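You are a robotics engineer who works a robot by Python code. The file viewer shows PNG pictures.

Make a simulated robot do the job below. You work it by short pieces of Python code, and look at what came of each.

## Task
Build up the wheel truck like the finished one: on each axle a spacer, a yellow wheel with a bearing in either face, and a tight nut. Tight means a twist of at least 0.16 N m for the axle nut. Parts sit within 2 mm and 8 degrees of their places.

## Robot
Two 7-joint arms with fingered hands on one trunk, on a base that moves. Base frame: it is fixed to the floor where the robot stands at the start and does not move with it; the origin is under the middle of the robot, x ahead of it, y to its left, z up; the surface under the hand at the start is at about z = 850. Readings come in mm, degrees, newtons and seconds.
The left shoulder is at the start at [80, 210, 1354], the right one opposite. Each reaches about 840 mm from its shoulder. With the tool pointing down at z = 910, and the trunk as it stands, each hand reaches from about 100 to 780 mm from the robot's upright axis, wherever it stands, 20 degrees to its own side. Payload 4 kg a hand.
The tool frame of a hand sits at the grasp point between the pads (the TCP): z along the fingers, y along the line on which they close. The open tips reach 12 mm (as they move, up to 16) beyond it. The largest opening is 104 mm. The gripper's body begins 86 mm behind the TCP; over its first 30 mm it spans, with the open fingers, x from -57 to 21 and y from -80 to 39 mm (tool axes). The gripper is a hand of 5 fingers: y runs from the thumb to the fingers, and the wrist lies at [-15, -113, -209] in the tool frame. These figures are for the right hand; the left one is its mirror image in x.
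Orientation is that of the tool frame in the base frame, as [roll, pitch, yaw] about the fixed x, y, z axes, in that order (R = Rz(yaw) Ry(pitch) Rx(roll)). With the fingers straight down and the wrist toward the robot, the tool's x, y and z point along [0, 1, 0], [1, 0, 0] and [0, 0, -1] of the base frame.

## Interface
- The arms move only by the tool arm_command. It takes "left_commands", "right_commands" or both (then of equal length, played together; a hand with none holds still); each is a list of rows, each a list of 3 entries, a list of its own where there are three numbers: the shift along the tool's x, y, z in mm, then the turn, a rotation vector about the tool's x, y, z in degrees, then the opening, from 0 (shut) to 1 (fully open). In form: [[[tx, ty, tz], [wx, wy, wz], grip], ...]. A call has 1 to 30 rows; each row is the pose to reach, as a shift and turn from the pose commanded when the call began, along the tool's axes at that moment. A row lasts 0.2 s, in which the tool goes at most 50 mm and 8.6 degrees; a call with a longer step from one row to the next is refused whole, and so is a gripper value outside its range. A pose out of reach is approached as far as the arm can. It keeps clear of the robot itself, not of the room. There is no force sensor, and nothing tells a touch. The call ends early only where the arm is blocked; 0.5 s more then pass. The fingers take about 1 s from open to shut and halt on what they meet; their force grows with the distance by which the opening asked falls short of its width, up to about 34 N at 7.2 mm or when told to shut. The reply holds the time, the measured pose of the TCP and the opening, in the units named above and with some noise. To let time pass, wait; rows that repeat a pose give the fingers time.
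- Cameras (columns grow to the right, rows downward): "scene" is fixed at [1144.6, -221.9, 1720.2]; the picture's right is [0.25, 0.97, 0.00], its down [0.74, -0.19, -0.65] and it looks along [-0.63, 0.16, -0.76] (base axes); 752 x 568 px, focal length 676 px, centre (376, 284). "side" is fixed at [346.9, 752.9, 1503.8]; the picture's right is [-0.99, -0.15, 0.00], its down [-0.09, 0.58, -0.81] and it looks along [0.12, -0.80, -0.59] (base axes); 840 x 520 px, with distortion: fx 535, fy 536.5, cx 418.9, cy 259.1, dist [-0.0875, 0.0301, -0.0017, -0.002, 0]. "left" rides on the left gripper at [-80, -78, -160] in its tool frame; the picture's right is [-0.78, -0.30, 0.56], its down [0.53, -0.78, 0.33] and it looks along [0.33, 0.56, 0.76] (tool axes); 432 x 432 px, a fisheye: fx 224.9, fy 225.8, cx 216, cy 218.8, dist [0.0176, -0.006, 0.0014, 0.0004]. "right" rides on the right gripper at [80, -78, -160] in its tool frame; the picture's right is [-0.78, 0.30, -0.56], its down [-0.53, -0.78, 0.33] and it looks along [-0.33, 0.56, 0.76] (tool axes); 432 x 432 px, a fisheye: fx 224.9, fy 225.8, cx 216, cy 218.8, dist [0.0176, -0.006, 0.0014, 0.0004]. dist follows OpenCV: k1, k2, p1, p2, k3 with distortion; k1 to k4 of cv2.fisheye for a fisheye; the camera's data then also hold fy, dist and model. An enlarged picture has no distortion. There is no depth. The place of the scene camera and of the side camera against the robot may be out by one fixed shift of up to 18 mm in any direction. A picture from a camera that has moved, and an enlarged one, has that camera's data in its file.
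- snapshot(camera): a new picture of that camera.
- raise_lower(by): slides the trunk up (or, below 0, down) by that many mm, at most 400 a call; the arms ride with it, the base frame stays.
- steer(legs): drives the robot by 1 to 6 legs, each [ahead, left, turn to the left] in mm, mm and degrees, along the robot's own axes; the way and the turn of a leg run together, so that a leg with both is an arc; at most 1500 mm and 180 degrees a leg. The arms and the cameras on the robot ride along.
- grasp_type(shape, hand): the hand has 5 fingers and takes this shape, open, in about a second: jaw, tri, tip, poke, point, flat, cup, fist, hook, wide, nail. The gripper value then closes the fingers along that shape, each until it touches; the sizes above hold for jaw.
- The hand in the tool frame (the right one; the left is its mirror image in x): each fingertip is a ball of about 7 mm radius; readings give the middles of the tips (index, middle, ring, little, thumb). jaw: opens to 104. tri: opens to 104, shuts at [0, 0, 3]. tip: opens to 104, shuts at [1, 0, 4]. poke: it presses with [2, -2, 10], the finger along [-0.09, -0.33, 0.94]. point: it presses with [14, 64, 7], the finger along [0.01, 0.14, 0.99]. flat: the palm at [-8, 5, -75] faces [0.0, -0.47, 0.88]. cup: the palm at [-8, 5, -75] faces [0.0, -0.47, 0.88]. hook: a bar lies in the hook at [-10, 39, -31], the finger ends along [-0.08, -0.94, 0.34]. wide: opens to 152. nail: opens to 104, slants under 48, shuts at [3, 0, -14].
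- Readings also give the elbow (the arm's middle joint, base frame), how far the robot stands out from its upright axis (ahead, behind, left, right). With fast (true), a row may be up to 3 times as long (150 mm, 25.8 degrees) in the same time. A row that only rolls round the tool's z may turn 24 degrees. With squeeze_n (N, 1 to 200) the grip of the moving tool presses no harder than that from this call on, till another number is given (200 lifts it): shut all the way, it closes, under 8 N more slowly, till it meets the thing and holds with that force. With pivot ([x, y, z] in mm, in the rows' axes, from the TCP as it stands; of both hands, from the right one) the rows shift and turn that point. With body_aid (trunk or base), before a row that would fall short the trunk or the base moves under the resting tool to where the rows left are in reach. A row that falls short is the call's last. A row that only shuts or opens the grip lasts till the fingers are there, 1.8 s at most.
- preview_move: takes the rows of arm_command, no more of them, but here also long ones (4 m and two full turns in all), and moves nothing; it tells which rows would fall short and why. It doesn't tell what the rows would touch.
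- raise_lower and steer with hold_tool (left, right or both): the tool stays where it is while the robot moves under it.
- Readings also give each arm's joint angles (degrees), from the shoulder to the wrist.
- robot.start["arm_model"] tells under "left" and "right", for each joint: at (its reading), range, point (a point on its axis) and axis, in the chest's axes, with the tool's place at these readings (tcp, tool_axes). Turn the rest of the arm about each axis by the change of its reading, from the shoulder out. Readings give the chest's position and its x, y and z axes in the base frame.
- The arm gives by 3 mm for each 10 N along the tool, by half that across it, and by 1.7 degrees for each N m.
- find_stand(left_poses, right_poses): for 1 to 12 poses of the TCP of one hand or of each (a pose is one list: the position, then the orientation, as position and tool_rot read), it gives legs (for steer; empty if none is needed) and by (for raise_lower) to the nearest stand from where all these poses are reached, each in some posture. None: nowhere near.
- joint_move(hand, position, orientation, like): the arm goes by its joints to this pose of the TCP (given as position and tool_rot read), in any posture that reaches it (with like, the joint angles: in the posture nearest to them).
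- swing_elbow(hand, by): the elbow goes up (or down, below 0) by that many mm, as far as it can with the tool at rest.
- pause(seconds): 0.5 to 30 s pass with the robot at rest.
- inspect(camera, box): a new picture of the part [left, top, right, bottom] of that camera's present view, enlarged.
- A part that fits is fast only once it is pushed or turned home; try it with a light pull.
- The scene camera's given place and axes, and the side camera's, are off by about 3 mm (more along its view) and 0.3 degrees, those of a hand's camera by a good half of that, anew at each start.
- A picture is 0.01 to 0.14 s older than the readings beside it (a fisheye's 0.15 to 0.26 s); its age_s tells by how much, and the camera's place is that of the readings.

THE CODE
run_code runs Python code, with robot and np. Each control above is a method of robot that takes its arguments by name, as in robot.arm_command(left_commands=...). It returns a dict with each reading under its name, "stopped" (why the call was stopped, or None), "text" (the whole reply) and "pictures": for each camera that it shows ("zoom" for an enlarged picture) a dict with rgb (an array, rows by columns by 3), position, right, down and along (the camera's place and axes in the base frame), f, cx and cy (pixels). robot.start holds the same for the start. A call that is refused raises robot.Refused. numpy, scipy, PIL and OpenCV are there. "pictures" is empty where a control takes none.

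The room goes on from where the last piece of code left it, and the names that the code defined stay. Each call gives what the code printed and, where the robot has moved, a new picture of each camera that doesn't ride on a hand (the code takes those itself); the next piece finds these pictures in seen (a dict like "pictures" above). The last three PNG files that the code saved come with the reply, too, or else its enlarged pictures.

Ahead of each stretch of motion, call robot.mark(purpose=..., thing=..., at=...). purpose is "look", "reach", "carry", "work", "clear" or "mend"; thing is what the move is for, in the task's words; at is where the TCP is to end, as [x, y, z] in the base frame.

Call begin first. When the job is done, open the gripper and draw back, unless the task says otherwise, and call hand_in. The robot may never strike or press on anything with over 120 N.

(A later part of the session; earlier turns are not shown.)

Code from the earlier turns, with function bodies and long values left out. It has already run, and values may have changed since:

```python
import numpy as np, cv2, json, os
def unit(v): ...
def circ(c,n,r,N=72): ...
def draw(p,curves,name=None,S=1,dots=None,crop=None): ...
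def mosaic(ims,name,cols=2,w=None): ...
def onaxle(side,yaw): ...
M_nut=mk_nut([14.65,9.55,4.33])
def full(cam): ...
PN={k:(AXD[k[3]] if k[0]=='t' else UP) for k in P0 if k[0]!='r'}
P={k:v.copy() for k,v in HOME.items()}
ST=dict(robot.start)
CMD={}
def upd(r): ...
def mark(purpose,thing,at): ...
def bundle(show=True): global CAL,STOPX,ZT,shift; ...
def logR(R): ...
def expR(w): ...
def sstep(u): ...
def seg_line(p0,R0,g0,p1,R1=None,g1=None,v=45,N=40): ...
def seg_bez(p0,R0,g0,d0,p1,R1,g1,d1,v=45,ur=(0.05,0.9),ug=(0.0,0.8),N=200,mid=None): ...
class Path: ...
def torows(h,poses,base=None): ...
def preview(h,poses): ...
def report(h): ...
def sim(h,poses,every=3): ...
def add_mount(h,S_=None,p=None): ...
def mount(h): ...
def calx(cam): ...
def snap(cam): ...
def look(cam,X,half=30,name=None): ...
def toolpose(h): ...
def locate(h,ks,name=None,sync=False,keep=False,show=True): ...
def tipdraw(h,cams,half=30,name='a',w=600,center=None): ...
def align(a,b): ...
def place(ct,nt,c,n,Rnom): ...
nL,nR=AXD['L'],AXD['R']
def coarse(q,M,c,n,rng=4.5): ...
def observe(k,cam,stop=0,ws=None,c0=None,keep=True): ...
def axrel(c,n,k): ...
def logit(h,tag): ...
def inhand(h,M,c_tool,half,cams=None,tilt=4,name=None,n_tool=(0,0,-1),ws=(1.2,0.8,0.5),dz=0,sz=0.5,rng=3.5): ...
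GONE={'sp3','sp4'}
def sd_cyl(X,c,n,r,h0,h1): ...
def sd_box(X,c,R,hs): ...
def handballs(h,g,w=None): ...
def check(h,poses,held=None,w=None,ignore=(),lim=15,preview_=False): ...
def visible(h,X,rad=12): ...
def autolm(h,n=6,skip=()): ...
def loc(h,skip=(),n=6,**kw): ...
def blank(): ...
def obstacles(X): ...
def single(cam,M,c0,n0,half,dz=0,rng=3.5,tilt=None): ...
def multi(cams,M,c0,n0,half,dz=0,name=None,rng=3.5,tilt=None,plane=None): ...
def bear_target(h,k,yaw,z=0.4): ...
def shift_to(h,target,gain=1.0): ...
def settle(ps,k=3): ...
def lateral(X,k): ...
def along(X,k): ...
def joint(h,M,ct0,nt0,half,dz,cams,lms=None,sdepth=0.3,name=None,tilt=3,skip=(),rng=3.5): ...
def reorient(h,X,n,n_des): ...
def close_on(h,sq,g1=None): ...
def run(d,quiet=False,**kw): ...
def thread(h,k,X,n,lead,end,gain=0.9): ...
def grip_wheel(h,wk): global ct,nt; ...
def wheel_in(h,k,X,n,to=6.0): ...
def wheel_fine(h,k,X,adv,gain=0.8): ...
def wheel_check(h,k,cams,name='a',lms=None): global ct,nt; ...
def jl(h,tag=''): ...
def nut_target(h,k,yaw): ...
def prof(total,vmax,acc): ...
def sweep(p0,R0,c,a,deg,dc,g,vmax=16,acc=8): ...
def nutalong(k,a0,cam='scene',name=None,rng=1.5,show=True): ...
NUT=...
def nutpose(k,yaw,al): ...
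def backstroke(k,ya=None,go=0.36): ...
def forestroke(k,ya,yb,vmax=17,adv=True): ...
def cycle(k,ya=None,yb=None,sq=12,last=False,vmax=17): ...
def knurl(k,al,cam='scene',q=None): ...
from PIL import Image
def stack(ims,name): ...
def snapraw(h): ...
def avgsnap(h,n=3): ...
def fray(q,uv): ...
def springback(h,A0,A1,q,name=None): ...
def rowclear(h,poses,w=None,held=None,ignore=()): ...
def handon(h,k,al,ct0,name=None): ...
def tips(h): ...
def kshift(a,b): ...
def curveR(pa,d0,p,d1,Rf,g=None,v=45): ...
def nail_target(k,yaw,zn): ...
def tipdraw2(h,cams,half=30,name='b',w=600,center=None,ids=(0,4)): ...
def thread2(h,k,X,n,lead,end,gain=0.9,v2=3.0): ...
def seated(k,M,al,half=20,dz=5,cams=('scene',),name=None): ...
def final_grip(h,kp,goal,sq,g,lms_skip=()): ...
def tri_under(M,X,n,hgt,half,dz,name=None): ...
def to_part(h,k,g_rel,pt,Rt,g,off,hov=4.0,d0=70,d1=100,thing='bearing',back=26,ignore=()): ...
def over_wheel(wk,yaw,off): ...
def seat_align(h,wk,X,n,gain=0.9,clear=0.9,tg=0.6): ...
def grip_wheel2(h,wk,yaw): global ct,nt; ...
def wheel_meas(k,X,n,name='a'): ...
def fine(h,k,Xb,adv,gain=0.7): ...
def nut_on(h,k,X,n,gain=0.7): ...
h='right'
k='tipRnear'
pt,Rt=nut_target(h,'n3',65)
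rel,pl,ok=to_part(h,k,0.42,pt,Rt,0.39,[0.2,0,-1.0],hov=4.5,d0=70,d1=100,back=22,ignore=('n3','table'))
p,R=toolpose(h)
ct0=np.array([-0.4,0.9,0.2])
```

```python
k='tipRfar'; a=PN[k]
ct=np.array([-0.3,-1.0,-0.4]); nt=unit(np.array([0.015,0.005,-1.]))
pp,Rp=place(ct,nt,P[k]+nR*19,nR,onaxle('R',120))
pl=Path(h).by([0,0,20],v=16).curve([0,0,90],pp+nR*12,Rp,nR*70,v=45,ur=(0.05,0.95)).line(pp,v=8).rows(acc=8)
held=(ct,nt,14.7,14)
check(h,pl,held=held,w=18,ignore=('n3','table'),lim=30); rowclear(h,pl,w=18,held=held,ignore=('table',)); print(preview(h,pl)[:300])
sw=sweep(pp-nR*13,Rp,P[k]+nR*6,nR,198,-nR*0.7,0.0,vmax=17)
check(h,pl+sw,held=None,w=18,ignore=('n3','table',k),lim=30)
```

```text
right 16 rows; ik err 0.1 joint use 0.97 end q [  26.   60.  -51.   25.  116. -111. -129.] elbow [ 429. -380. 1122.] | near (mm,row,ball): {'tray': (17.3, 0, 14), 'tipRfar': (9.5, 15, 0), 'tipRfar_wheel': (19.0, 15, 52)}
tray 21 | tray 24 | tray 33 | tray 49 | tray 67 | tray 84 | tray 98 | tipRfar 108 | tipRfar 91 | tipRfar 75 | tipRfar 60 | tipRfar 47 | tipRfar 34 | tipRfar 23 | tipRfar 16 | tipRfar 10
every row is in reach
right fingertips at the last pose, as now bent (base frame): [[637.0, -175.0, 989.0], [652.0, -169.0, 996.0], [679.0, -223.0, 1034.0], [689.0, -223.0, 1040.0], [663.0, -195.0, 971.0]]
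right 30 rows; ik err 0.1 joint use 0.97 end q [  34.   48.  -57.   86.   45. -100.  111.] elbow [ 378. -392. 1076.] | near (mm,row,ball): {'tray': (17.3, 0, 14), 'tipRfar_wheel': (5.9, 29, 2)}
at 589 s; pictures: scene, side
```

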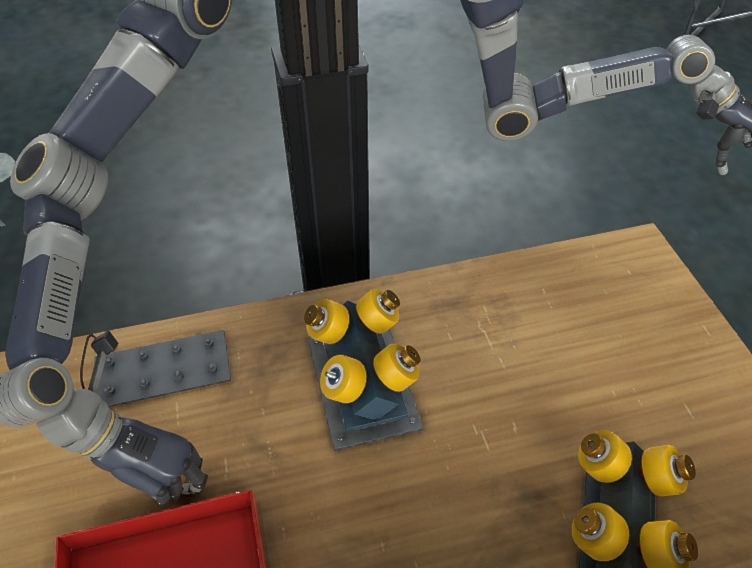

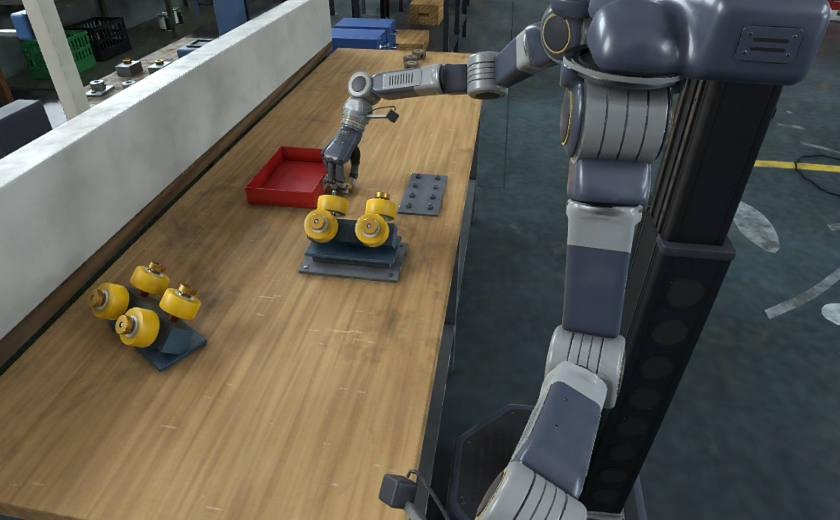

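```python
pp,Rp=place(ct,nt,P[k]+nR*19,nR,onaxle('R',118))
pl=Path(h).by([0,0,20],v=16).curve([0,0,90],pp+nR*12,Rp,nR*70,v=45,ur=(0.05,0.95)).line(pp,v=8).rows(acc=8)
mark('carry','axle nut',pp-nR*13)
run({h:settle(pl)})
print(autolm(h,6))
try:
    X,n,ct,nt=joint(h,M_nut,ct,nt,26,5,['scene'],sdepth=1,name='j')
    axrel(X,n,k)
except Exception as e:
    import traceback; traceback.print_exc()
Image.fromarray(full(h)['rgb']).resize((864,864)).save('hand.png')
q=look('side',P[k]+nR*10,45,'zs')
```

```text
right t 592.6 pos [ 652.3 -183.4  985.8] err [-0.03  1.59  0.06] tool [-0.53  1.04  1.07] rot [-0.    0.05  0.31] open 17.8 elbow [422.3, -389.6, 1123.0] chest z 1284.2
   q [28.8, 59.3, -57.2, 29.0, 121.9, -107.8, -126.3] tips [[9.7, 15.8, 5.0], [-9.3, 16.4, 4.4], [-0.6, -20.2, 3.0]]
[]
joint [ 652.95 -183.51  985.07] sig [0.33 0.08 0.49] in tool [-0.66 -0.82  0.32] [ 0.03  0.01 -1.  ] tool-cmd [-0.34  1.53 -0.14] 
   lm {} part [ 0.  -0.1  0.8 -0.1  0.2]
rel to tipRfar along 17.10 x -0.12 cross 1.31 tilt x -0.7 cross 0.0
at 593 s; pictures: scene, side, j.png, hand.png, zs.png
```

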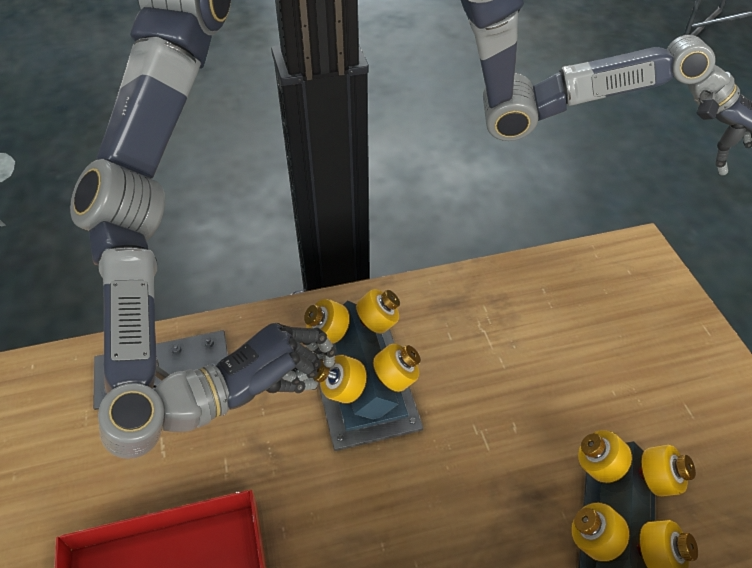

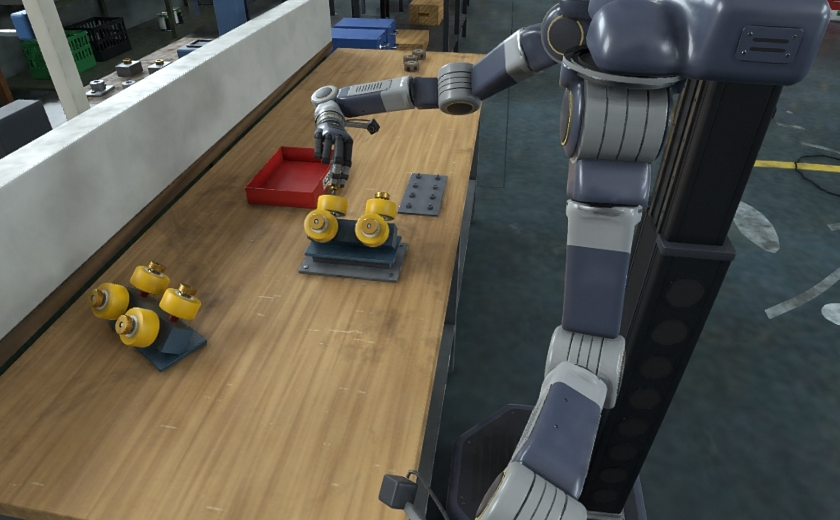

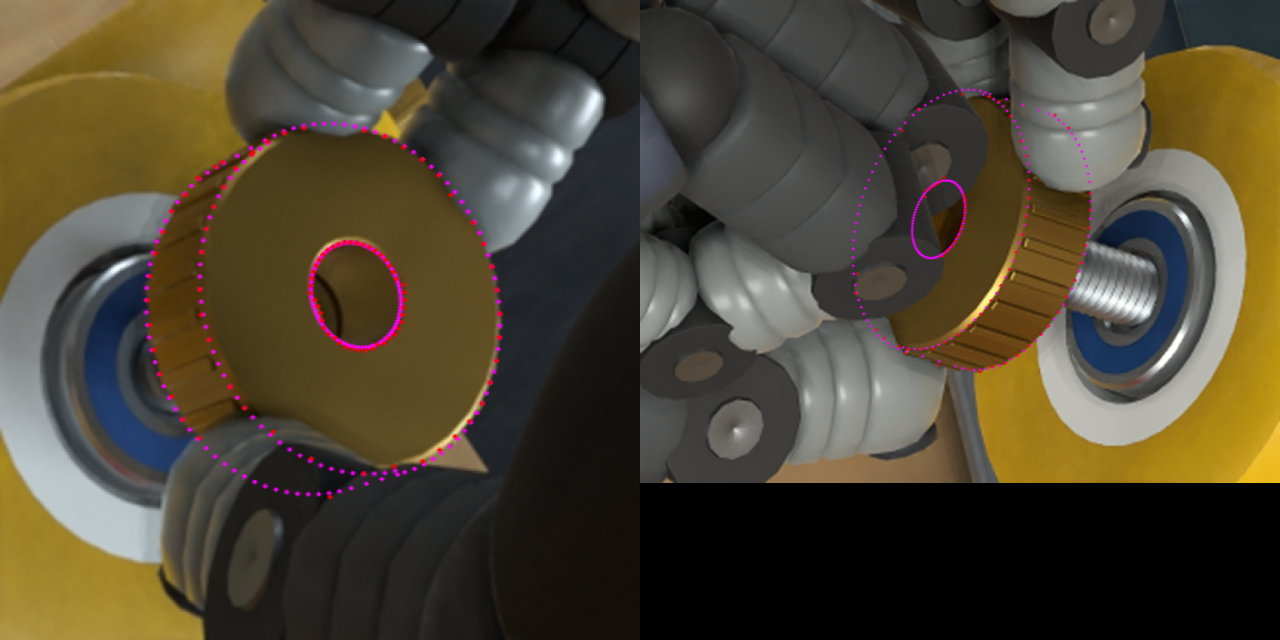

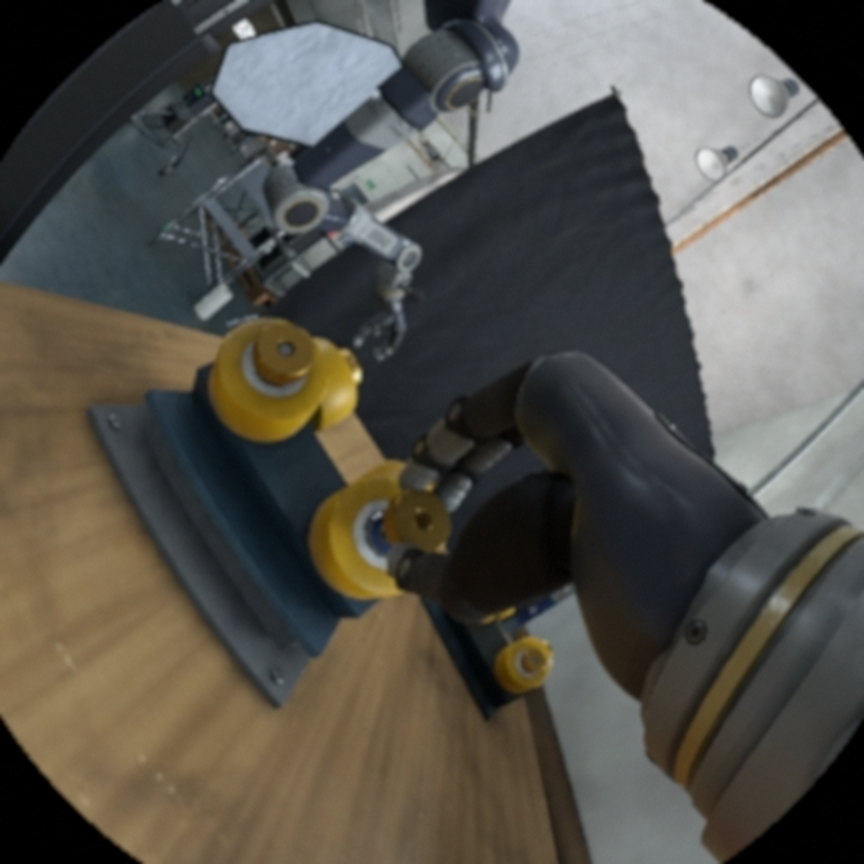

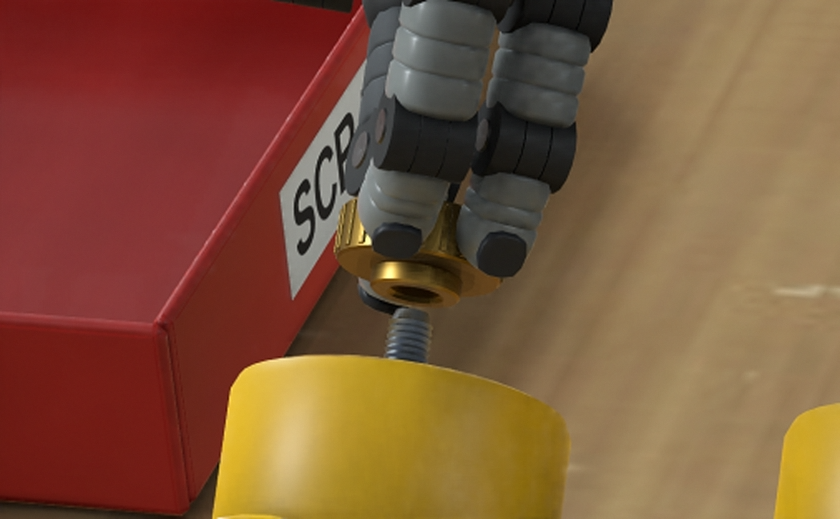

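```python
P['n9']=P['tipRnear']+nR*1.25; PN['n9']=nR.copy(); GONE.add('n9')
X,n,ct,nt=joint(h,M_nut,np.array([-0.3,-1.0,-0.4]),nt,26,5,['scene'],lms=['n9'],sdepth=1,name='j'); axrel(X,n,k)
mosaic(joint.ims,'lm',cols=1,w=600)
q=look('side',P[k]+nR*4,18)
def sidecurves(X,n): return [circ(X-n*14,n,4.33,60),circ(X-n*14,n,7.5,80),circ(X-n*9.55,n,14.15,120),circ(P[k]-nR*1.0,nR,4,40),circ(P[k]-nR*6,nR,4,40)]
draw(q,sidecurves(X,n),'zs')
print(unit(q['position']-P[k])@nR)
```

```text
joint [ 652.78 -183.52  984.77] sig [0.13 0.08 0.15] in tool [-0.66 -0.8   0.34] [ 0.03  0.01 -1.  ] tool-cmd [-0.51  1.5  -0.43] 
   lm {'n9': 0.1} part [ 0.  -0.1  0.8 -0.1  0.2]
rel to tipRfar along 16.88 x -0.29 cross 1.10 tilt x -0.7 cross 0.0
-0.2520881483690946
at 593 s; pictures: j.png, lm.png, zs.png
```

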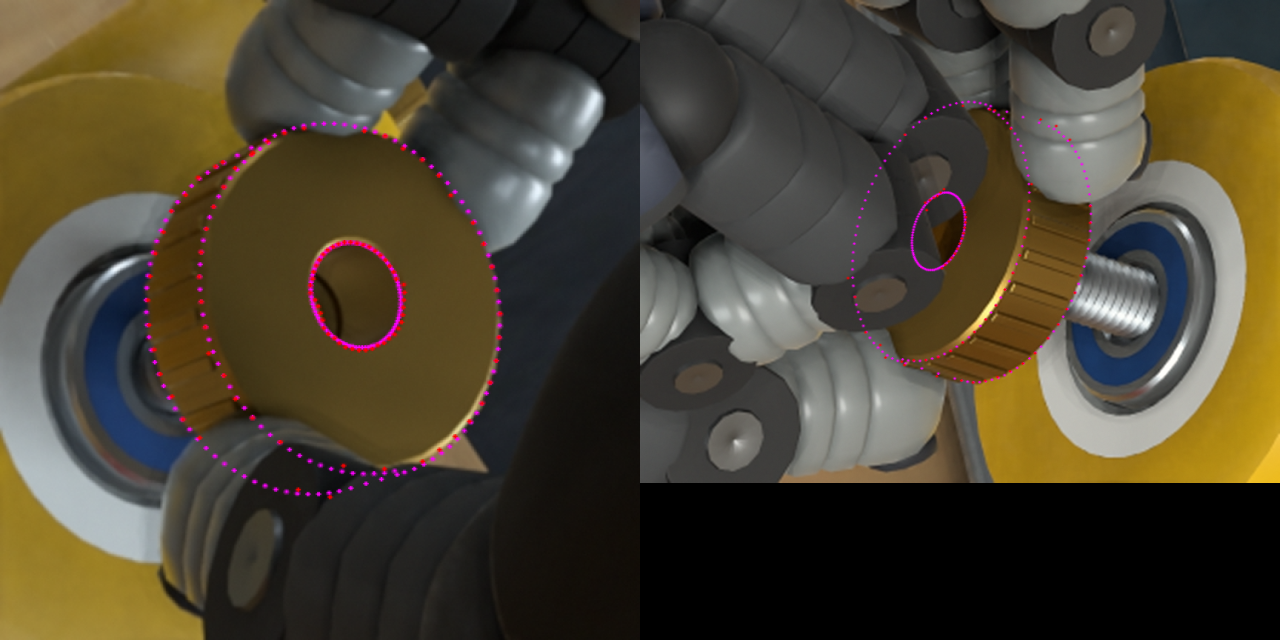

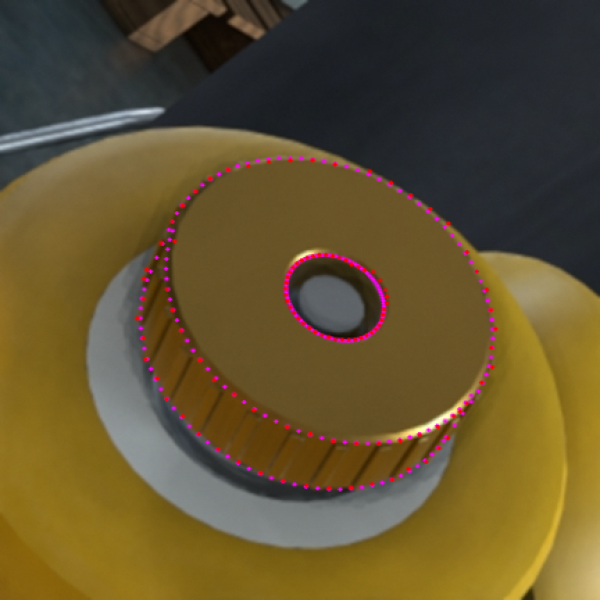

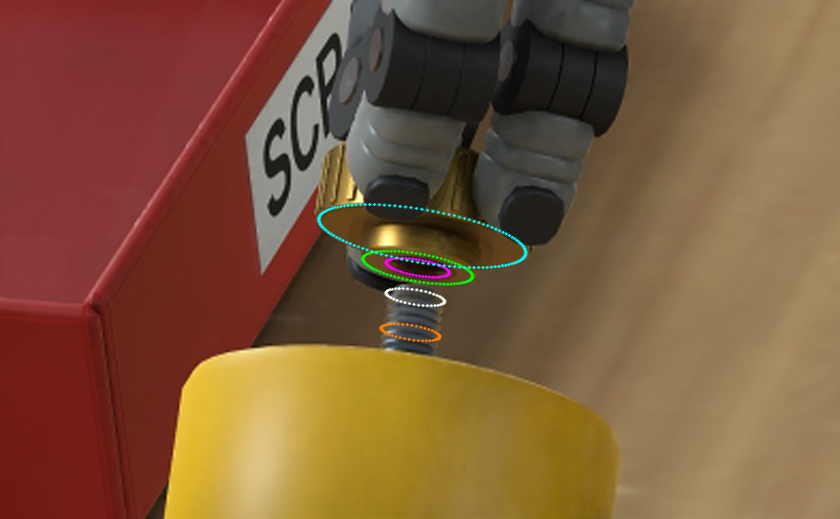

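```python
X=X+np.array([-0.2,0,0])
nut_on(h,k,X,n,gain=0.7)
report(h)
X,n,ct,nt=joint(h,M_nut,ct,nt,26,5,['scene'],lms=['n9'],sdepth=1,name='j'); axrel(X,n,k)
q=look('side',P[k]+nR*0,18); draw(q,sidecurves(X,n),'zs')
```

```text
right t 594.7 pos [ 652.3 -177.   977.7] err [-0.38  0.34  0.69] tool [-0.    0.82 -0.24] rot [ 0.2  -0.28 -0.04] open 17.4 elbow [430.9, -384.3, 1124.0] chest z 1286.7
   q [26.8, 59.7, -59.0, 25.8, 123.2, -107.6, -128.8] tips [[9.7, 15.8, 5.0], [-9.3, 16.8, 4.4], [-0.6, -20.2, 3.0]]
joint [ 653.34 -176.89  976.65] sig [0.13 0.08 0.16] in tool [-0.95 -0.39  0.67] [ 0.03  0.02 -1.  ] tool-cmd [-0.35 -0.11  0.05] 
   lm {'n9': 0.6} part [ 0.   0.1  0.6 -0.  -0.2]
rel to tipRfar along 6.46 x 0.27 cross 0.04 tilt x -0.7 cross 0.4
at 595 s; pictures: scene, side, j.png, zs.png
```

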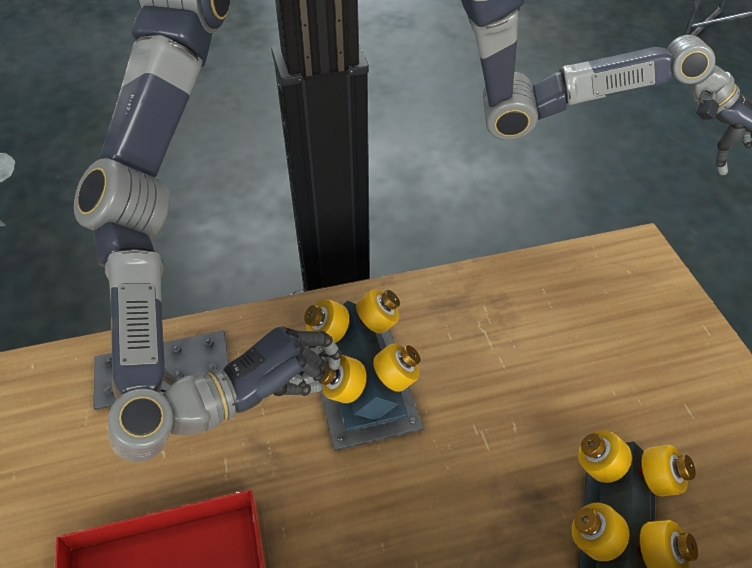

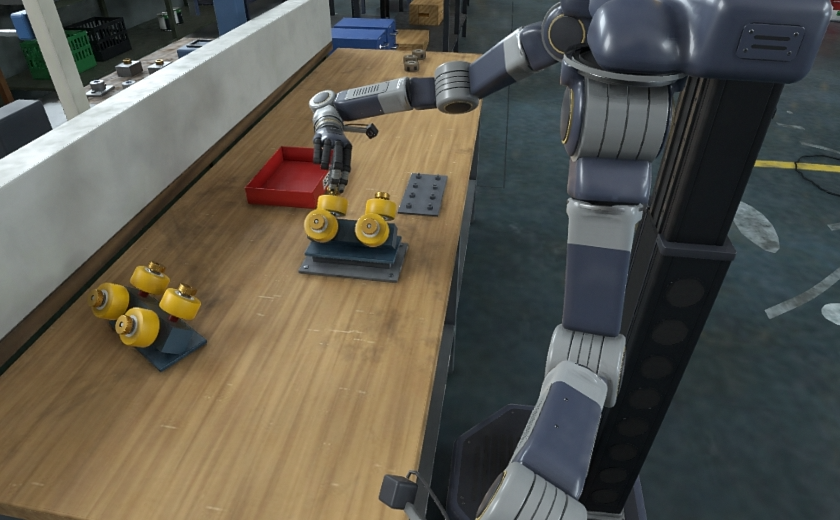

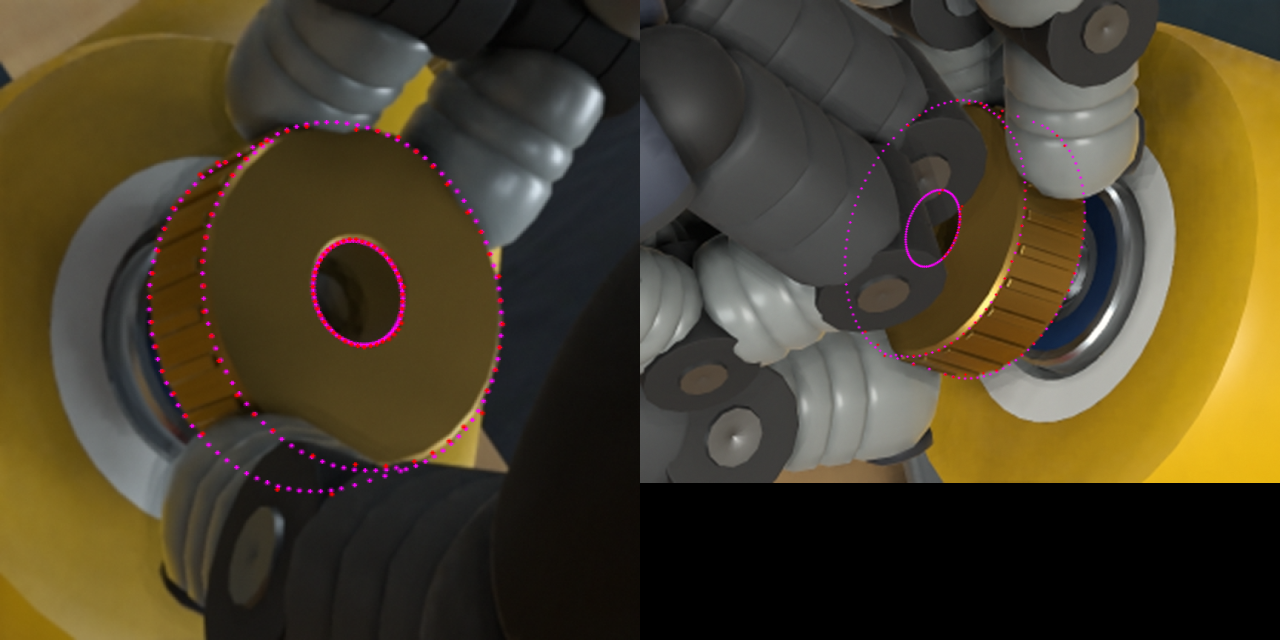

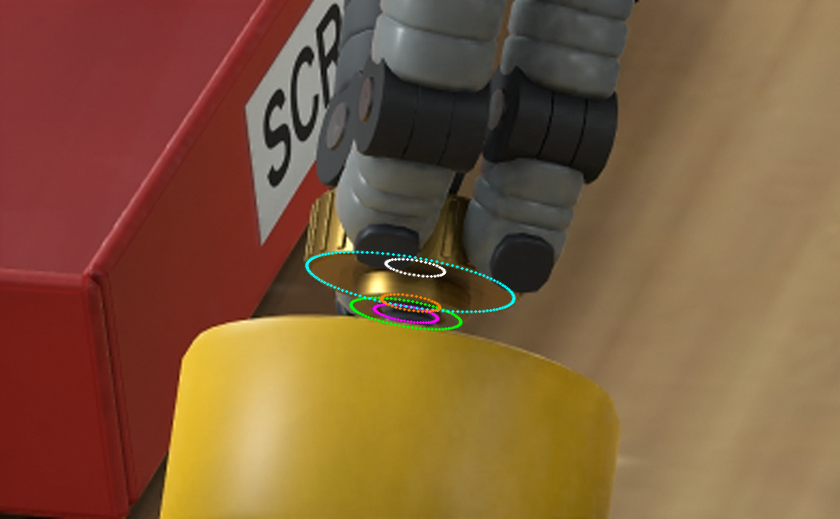

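```python
p0,R0=CMD[h]; c=X-lateral(X,k)*0.5-(toolpose(h)[0]-p0)
sw=sweep(p0,R0,c,nR,196,-nR*0.7,0.0,vmax=17)
check(h,sw,w=18,ignore=('table',k),lim=20)
mark('work','axle nut',sw[-1][0])
run({h:settle(sw,2)},squeeze_n=12)
al=nutalong(k,5.7,name='na')
try:
    X,n,ct,nt=joint(h,M_nut,ct,nt,26,5,['scene'],lms=['n9'] if visible(h,P['n9']+nR*12,12) else None,sdepth=1,name='j'); axrel(X,n,k)
except Exception as e:
    import traceback; traceback.print_exc()
Image.fromarray(full(h)['rgb']).resize((864,864)).save('hand.png')
```

```text
right 14 rows; ik err 0.1 joint use 0.93 end q [ 35.  49. -58.  86.  46. -99. 112.] elbow [ 377. -395. 1082.] | near (mm,row,ball): {'tipRfar_wheel': (7.3, 13, 2)}
right t 598.0 pos [ 654.6 -176.1  976.8] err [0.18 0.8  0.34] tool [ 0.34 -0.75  0.33] rot [-0.4   0.4  -0.26] open 17.7 elbow [382.3, -421.4, 1103.7] chest z 1284.9
   q [39.5, 54.3, -67.3, 87.5, 52.7, -94.8, 117.3] tips [[9.9, 15.8, 4.3], [-9.3, 16.8, 4.4], [-1.6, -19.2, 3.2]]
nut along 5.51 (scene, miss 0.00)
joint [ 652.68 -176.24  975.35] sig [0.58 0.1  0.88] in tool [-0.97 -0.78  0.45] [ 0.04  0.02 -1.  ] tool-cmd [-0.64 -0.08 -1.15] 
   lm {} part [ 0.   0.1 -0.3 -0.1  0.2]
rel to tipRfar along 5.08 x -0.39 cross -0.43 tilt x 0.3 cross -0.1
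at 598 s; pictures: scene, side, na.png, j.png, hand.png
```

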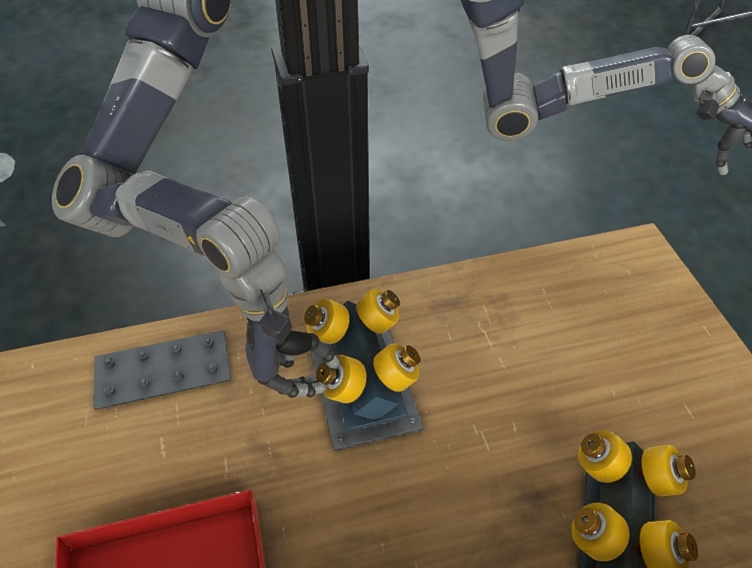

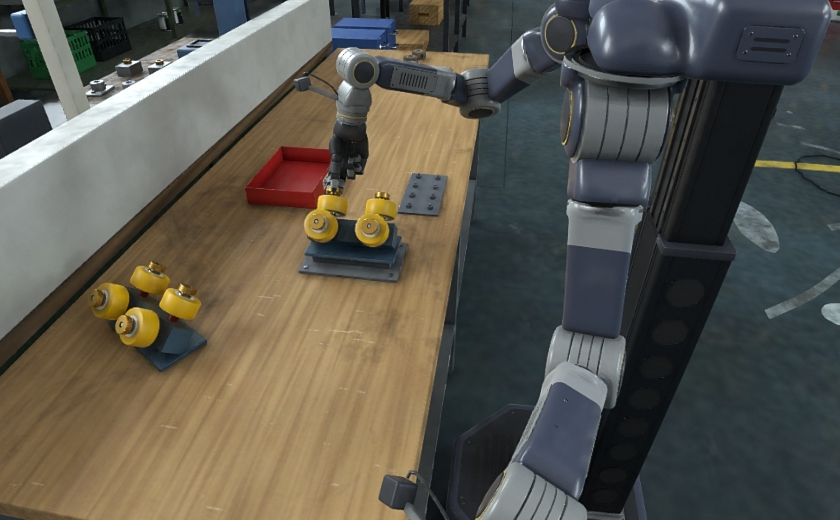

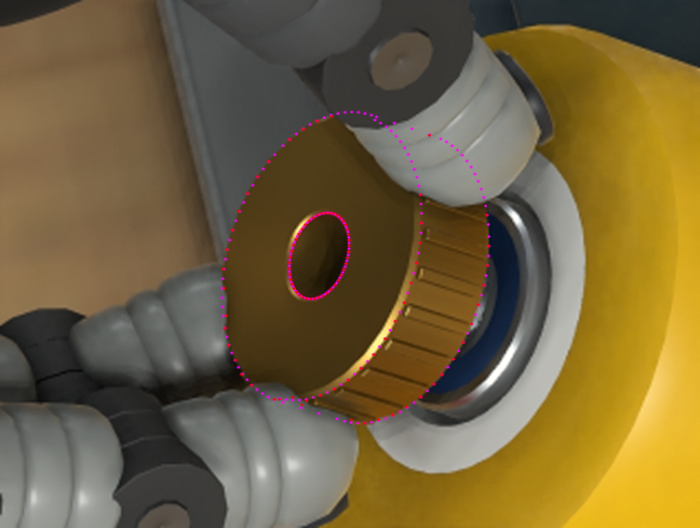

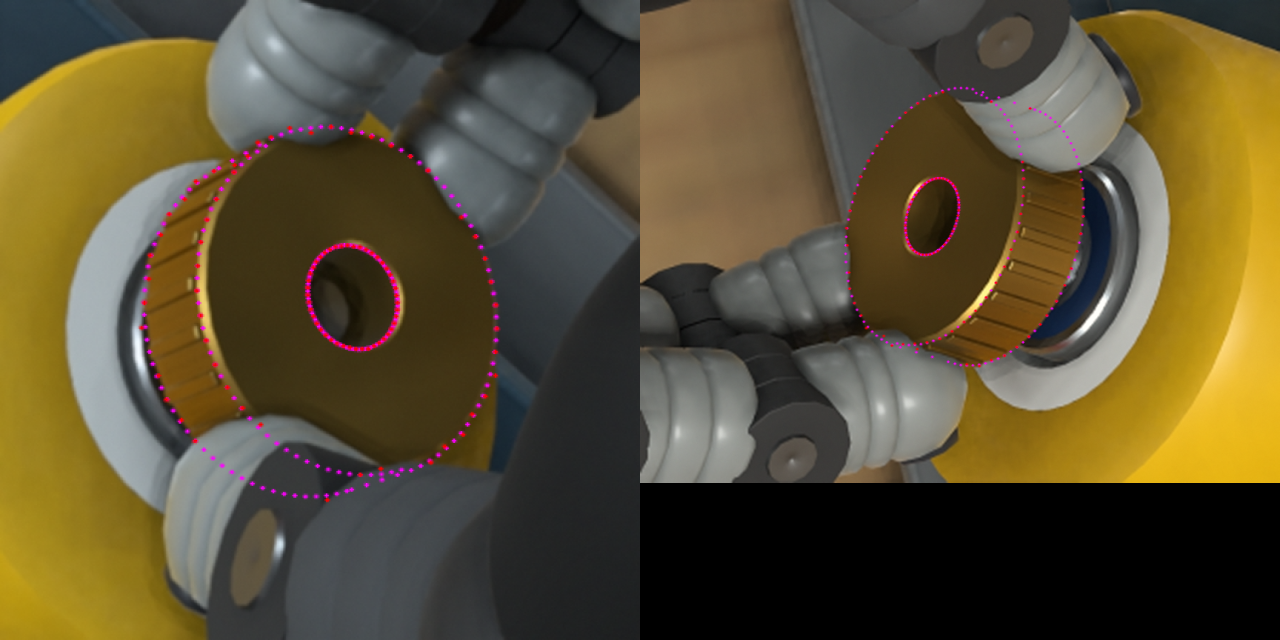

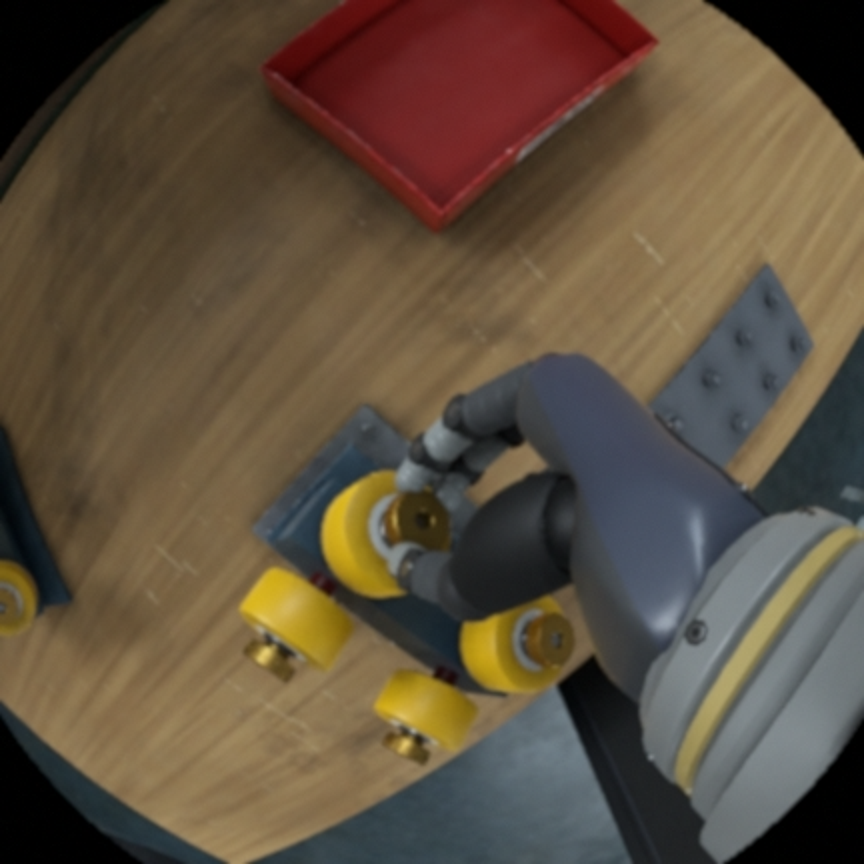

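```python
NUT[k]=dict(h='right',y0=118,y1=-78,o0=np.array([-0.3,-0.2,0.0]),o1=np.array([0.1,-0.3,-0.2]),ct=np.array([-0.8,0.6,-1.0]),yaw=-78,al=5.55)
b,ya=backstroke(k); check(h,b,ignore=('table',),lim=20)
cycle(k,last=True)
report(h); al=nutalong(k,NUT[k]['al'],name='na'); print(NUT[k]['al'])
```

```text
right 13 rows; ik err 0.1 joint use 0.94 end q [  26.   58.  -51.   26.  116. -108. -128.] elbow [ 424. -377. 1114.] | near (mm,row,ball): {'tipRfar': (-5.6, 12, 0), 'tipRfar_wheel': (5.4, 10, 1)}
right t 605.9 pos [ 654.6 -173.6  975.4] err [ 0.97  0.66 -0.13] tool [ 1.02 -0.17  0.56] rot [-0.3   0.28  0.07] open 19.7 elbow [387.9, -417.0, 1100.8] chest z 1284.3
   q [38.2, 54.0, -65.9, 86.2, 53.1, -95.9, 115.9] tips [[10.8, 16.4, 4.6], [-8.7, 17.8, 3.9], [0.2, -18.8, 2.8]]
nut along 4.91 (scene, miss 0.01)
4.880333333333333
at 606 s; pictures: scene, side, na.png
```

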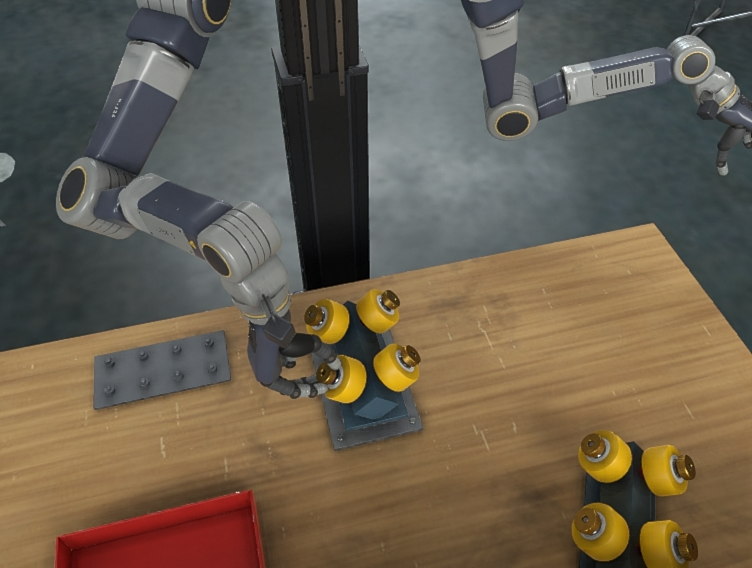

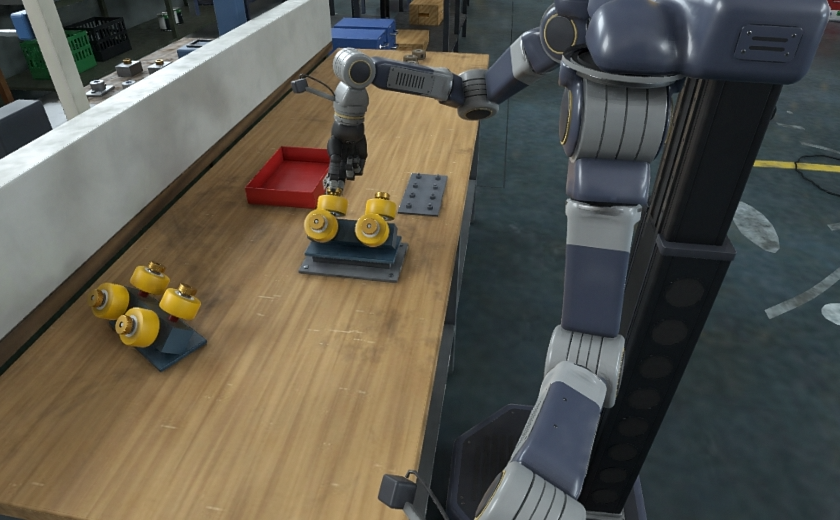

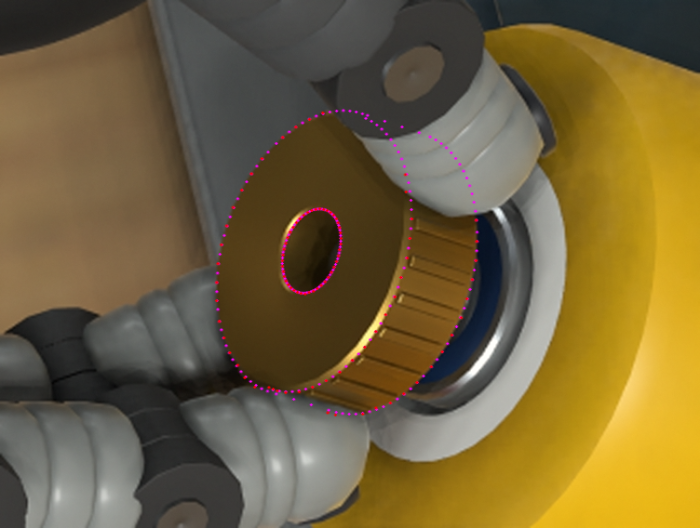

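```python
NUT[k]['al']=4.90
for i in range(4):
    cycle(k,last=(i==3)); print(i,ST['right_opening'],tips(h))
report(h); al=nutalong(k,NUT[k]['al'],name='na'); print(NUT[k]['al'])
nutalong('tipRnear',1.25)
```

```text
0 22.8 [[9.4, 18.0, 3.9], [-8.7, 17.8, 3.9], [0.2, -18.8, 2.8]]
1 22.2 [[8.7, 16.5, 4.2], [-8.7, 17.8, 3.9], [0.2, -18.8, 2.8]]
2 21.3 [[8.7, 16.5, 4.2], [-8.3, 17.6, 4.4], [1.6, -18.1, 2.8]]
3 21.2 [[8.5, 15.8, 4.6], [-9.5, 16.3, 3.5], [-0.6, -19.8, 3.0]]
right t 637.7 pos [ 653.7 -171.9  973.4] err [ 0.07  0.48 -0.25] tool [ 0.1  -0.15  0.52] rot [-0.23 -0.07 -0.28] open 21.2 elbow [386.5, -420.1, 1105.4] chest z 1285.1
   q [38.5, 54.9, -67.6, 85.8, 54.3, -94.5, 116.1] tips [[8.5, 15.8, 4.6], [-9.5, 16.3, 3.5], [-0.6, -19.8, 3.0]]
nut along 2.14 (scene, miss 0.01)
2.2213333333333343
nut along 1.25 (scene, miss 0.00)
at 638 s; pictures: scene, side, na.png
```

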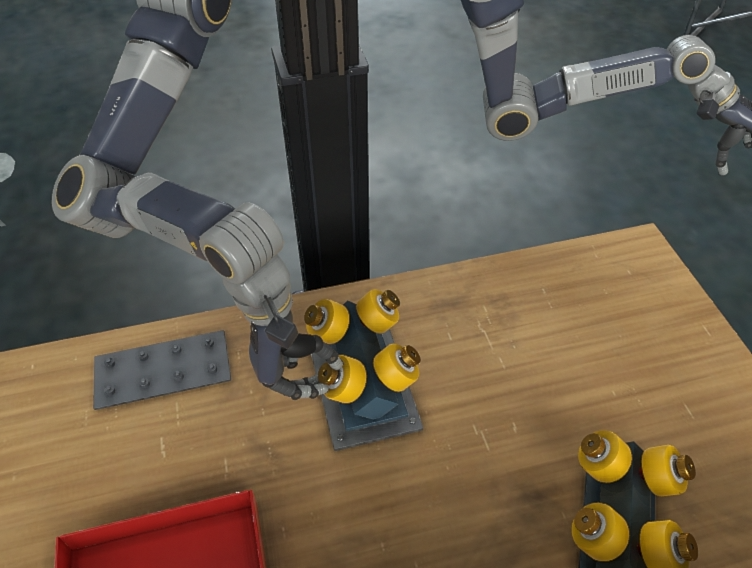

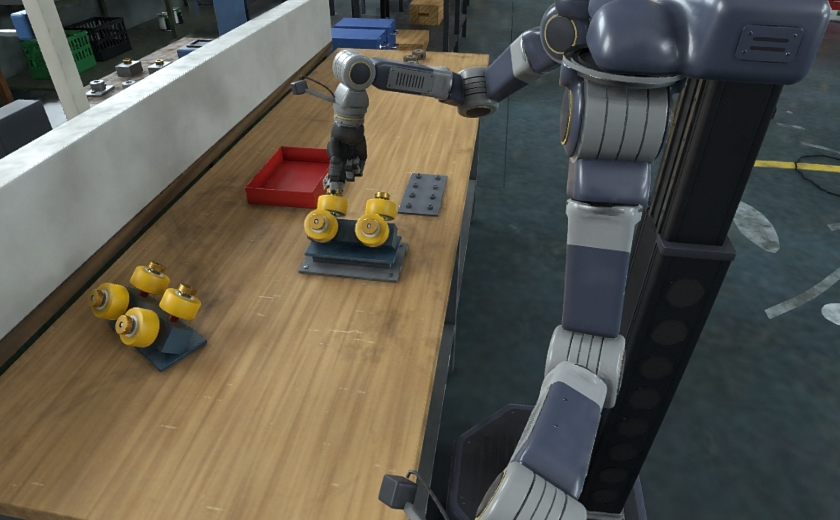

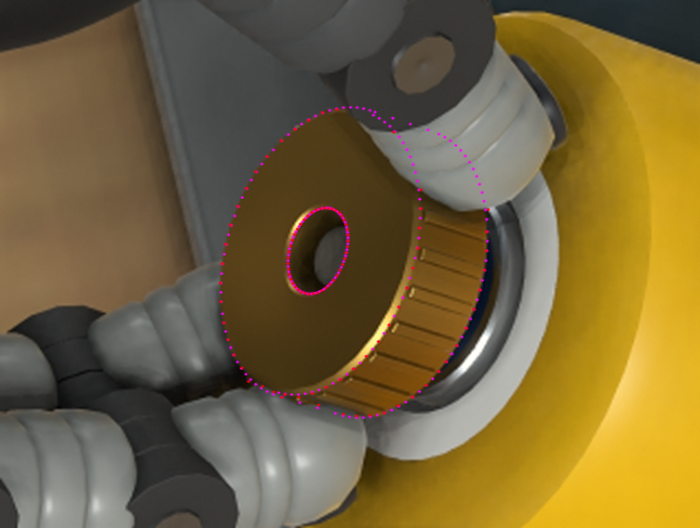

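```python
NUT[k]['al']=2.17
cycle(k,last=True); print(ST['right_opening'],tips(h))
report(h); al=np.mean([nutalong(k,NUT[k]['al'],name='na') for _ in range(3)]); print(NUT[k]['al'],al)
K0=knurl(k,al)
X,n,ct,nt=joint(h,M_nut,np.array([-0.8,0.6,-1.0]),[0,0,-1],26,5,['scene'],lms=['n9'],sdepth=1,name='j'); axrel(X,n,k)
```

```text
19.4 [[8.8, 17.0, 3.4], [-9.8, 18.0, 4.2], [-0.6, -19.8, 3.0]]
right t 646.2 pos [ 655.  -171.8  972. ] err [ 1.37  0.07 -1.14] tool [1.18 1.02 0.86] rot [-0.14 -0.14 -0.07] open 19.4 elbow [388.6, -421.3, 1105.0] chest z 1283.1
   q [38.3, 55.3, -67.7, 85.4, 54.7, -94.6, 116.4] tips [[8.8, 17.0, 3.4], [-9.8, 18.0, 4.2], [-0.6, -19.8, 3.0]]
nut along 1.47 (scene, miss 0.00)
nut along 1.47 (scene, miss 0.00)
nut along 1.47 (scene, miss 0.00)
1.5003333333333333 1.4701555110685725
joint [ 653.49 -173.42  973.8 ] sig [0.42 0.1  0.66] in tool [-1.13  0.38 -2.13] [ 0.01  0.   -1.  ] tool-cmd [ 0.89  0.38 -0.43] 
   lm {'n9': 0.5} part [ 0.2 -0.2 -0.9  0.5 -0.2]
rel to tipRfar along 2.00 x 0.42 cross 0.48 tilt x 0.5 cross 0.1
at 646 s; pictures: scene, side, na.png, j.png
```

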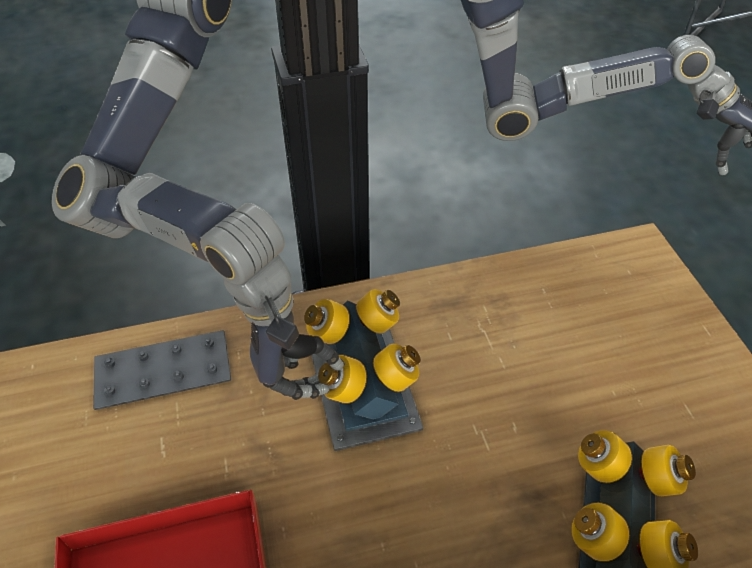

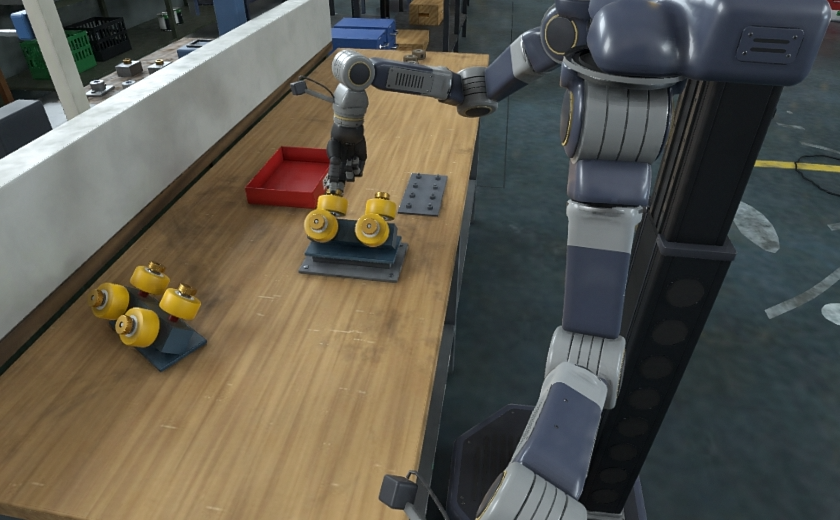

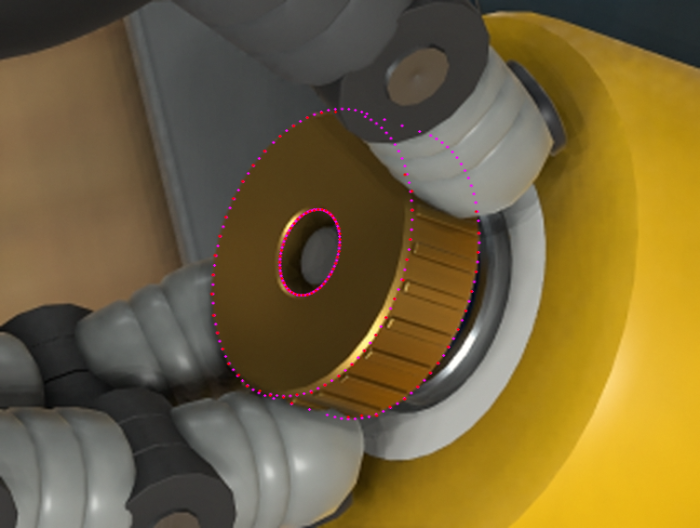

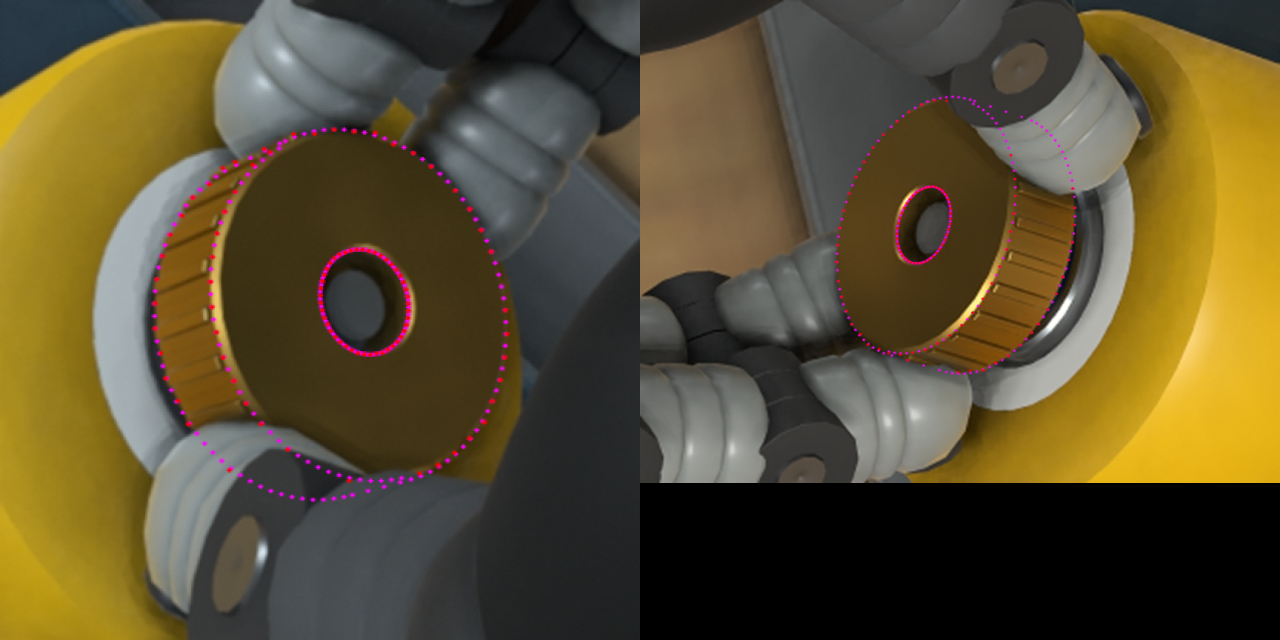

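```python
N=NUT[k]; N['al']=1.47; N['ct']=np.array([1.2,0.9,-1.1])
cycle(k,30,-50,sq=26,last=True,vmax=12); N['al']=1.27
print(ST['right_opening'],tips(h)); report(h)
al=nutalong(k,1.3,name='na')
K1=knurl(k,1.3)
q=look(h,P[k],30,'hz')
```

```text
18.1 [[8.8, 17.0, 3.4], [-7.0, 17.6, 4.3], [-2.8, -17.0, 3.1]]
right t 652.3 pos [ 653.2 -170.   973.3] err [1.67 2.19 1.06] tool [ 2.76 -0.69  0.8 ] rot [-0.4   0.07 -0.18] open 18.1 elbow [343.3, -451.8, 1099.1] chest z 1284.5
   q [51.3, 52.7, -79.0, 96.0, 50.1, -75.2, 96.5] tips [[8.8, 17.0, 3.4], [-7.0, 17.6, 4.3], [-2.8, -17.0, 3.1]]
nut along 1.25 (scene, miss 0.00)
at 652 s; pictures: scene, side, na.png, hz.png
```

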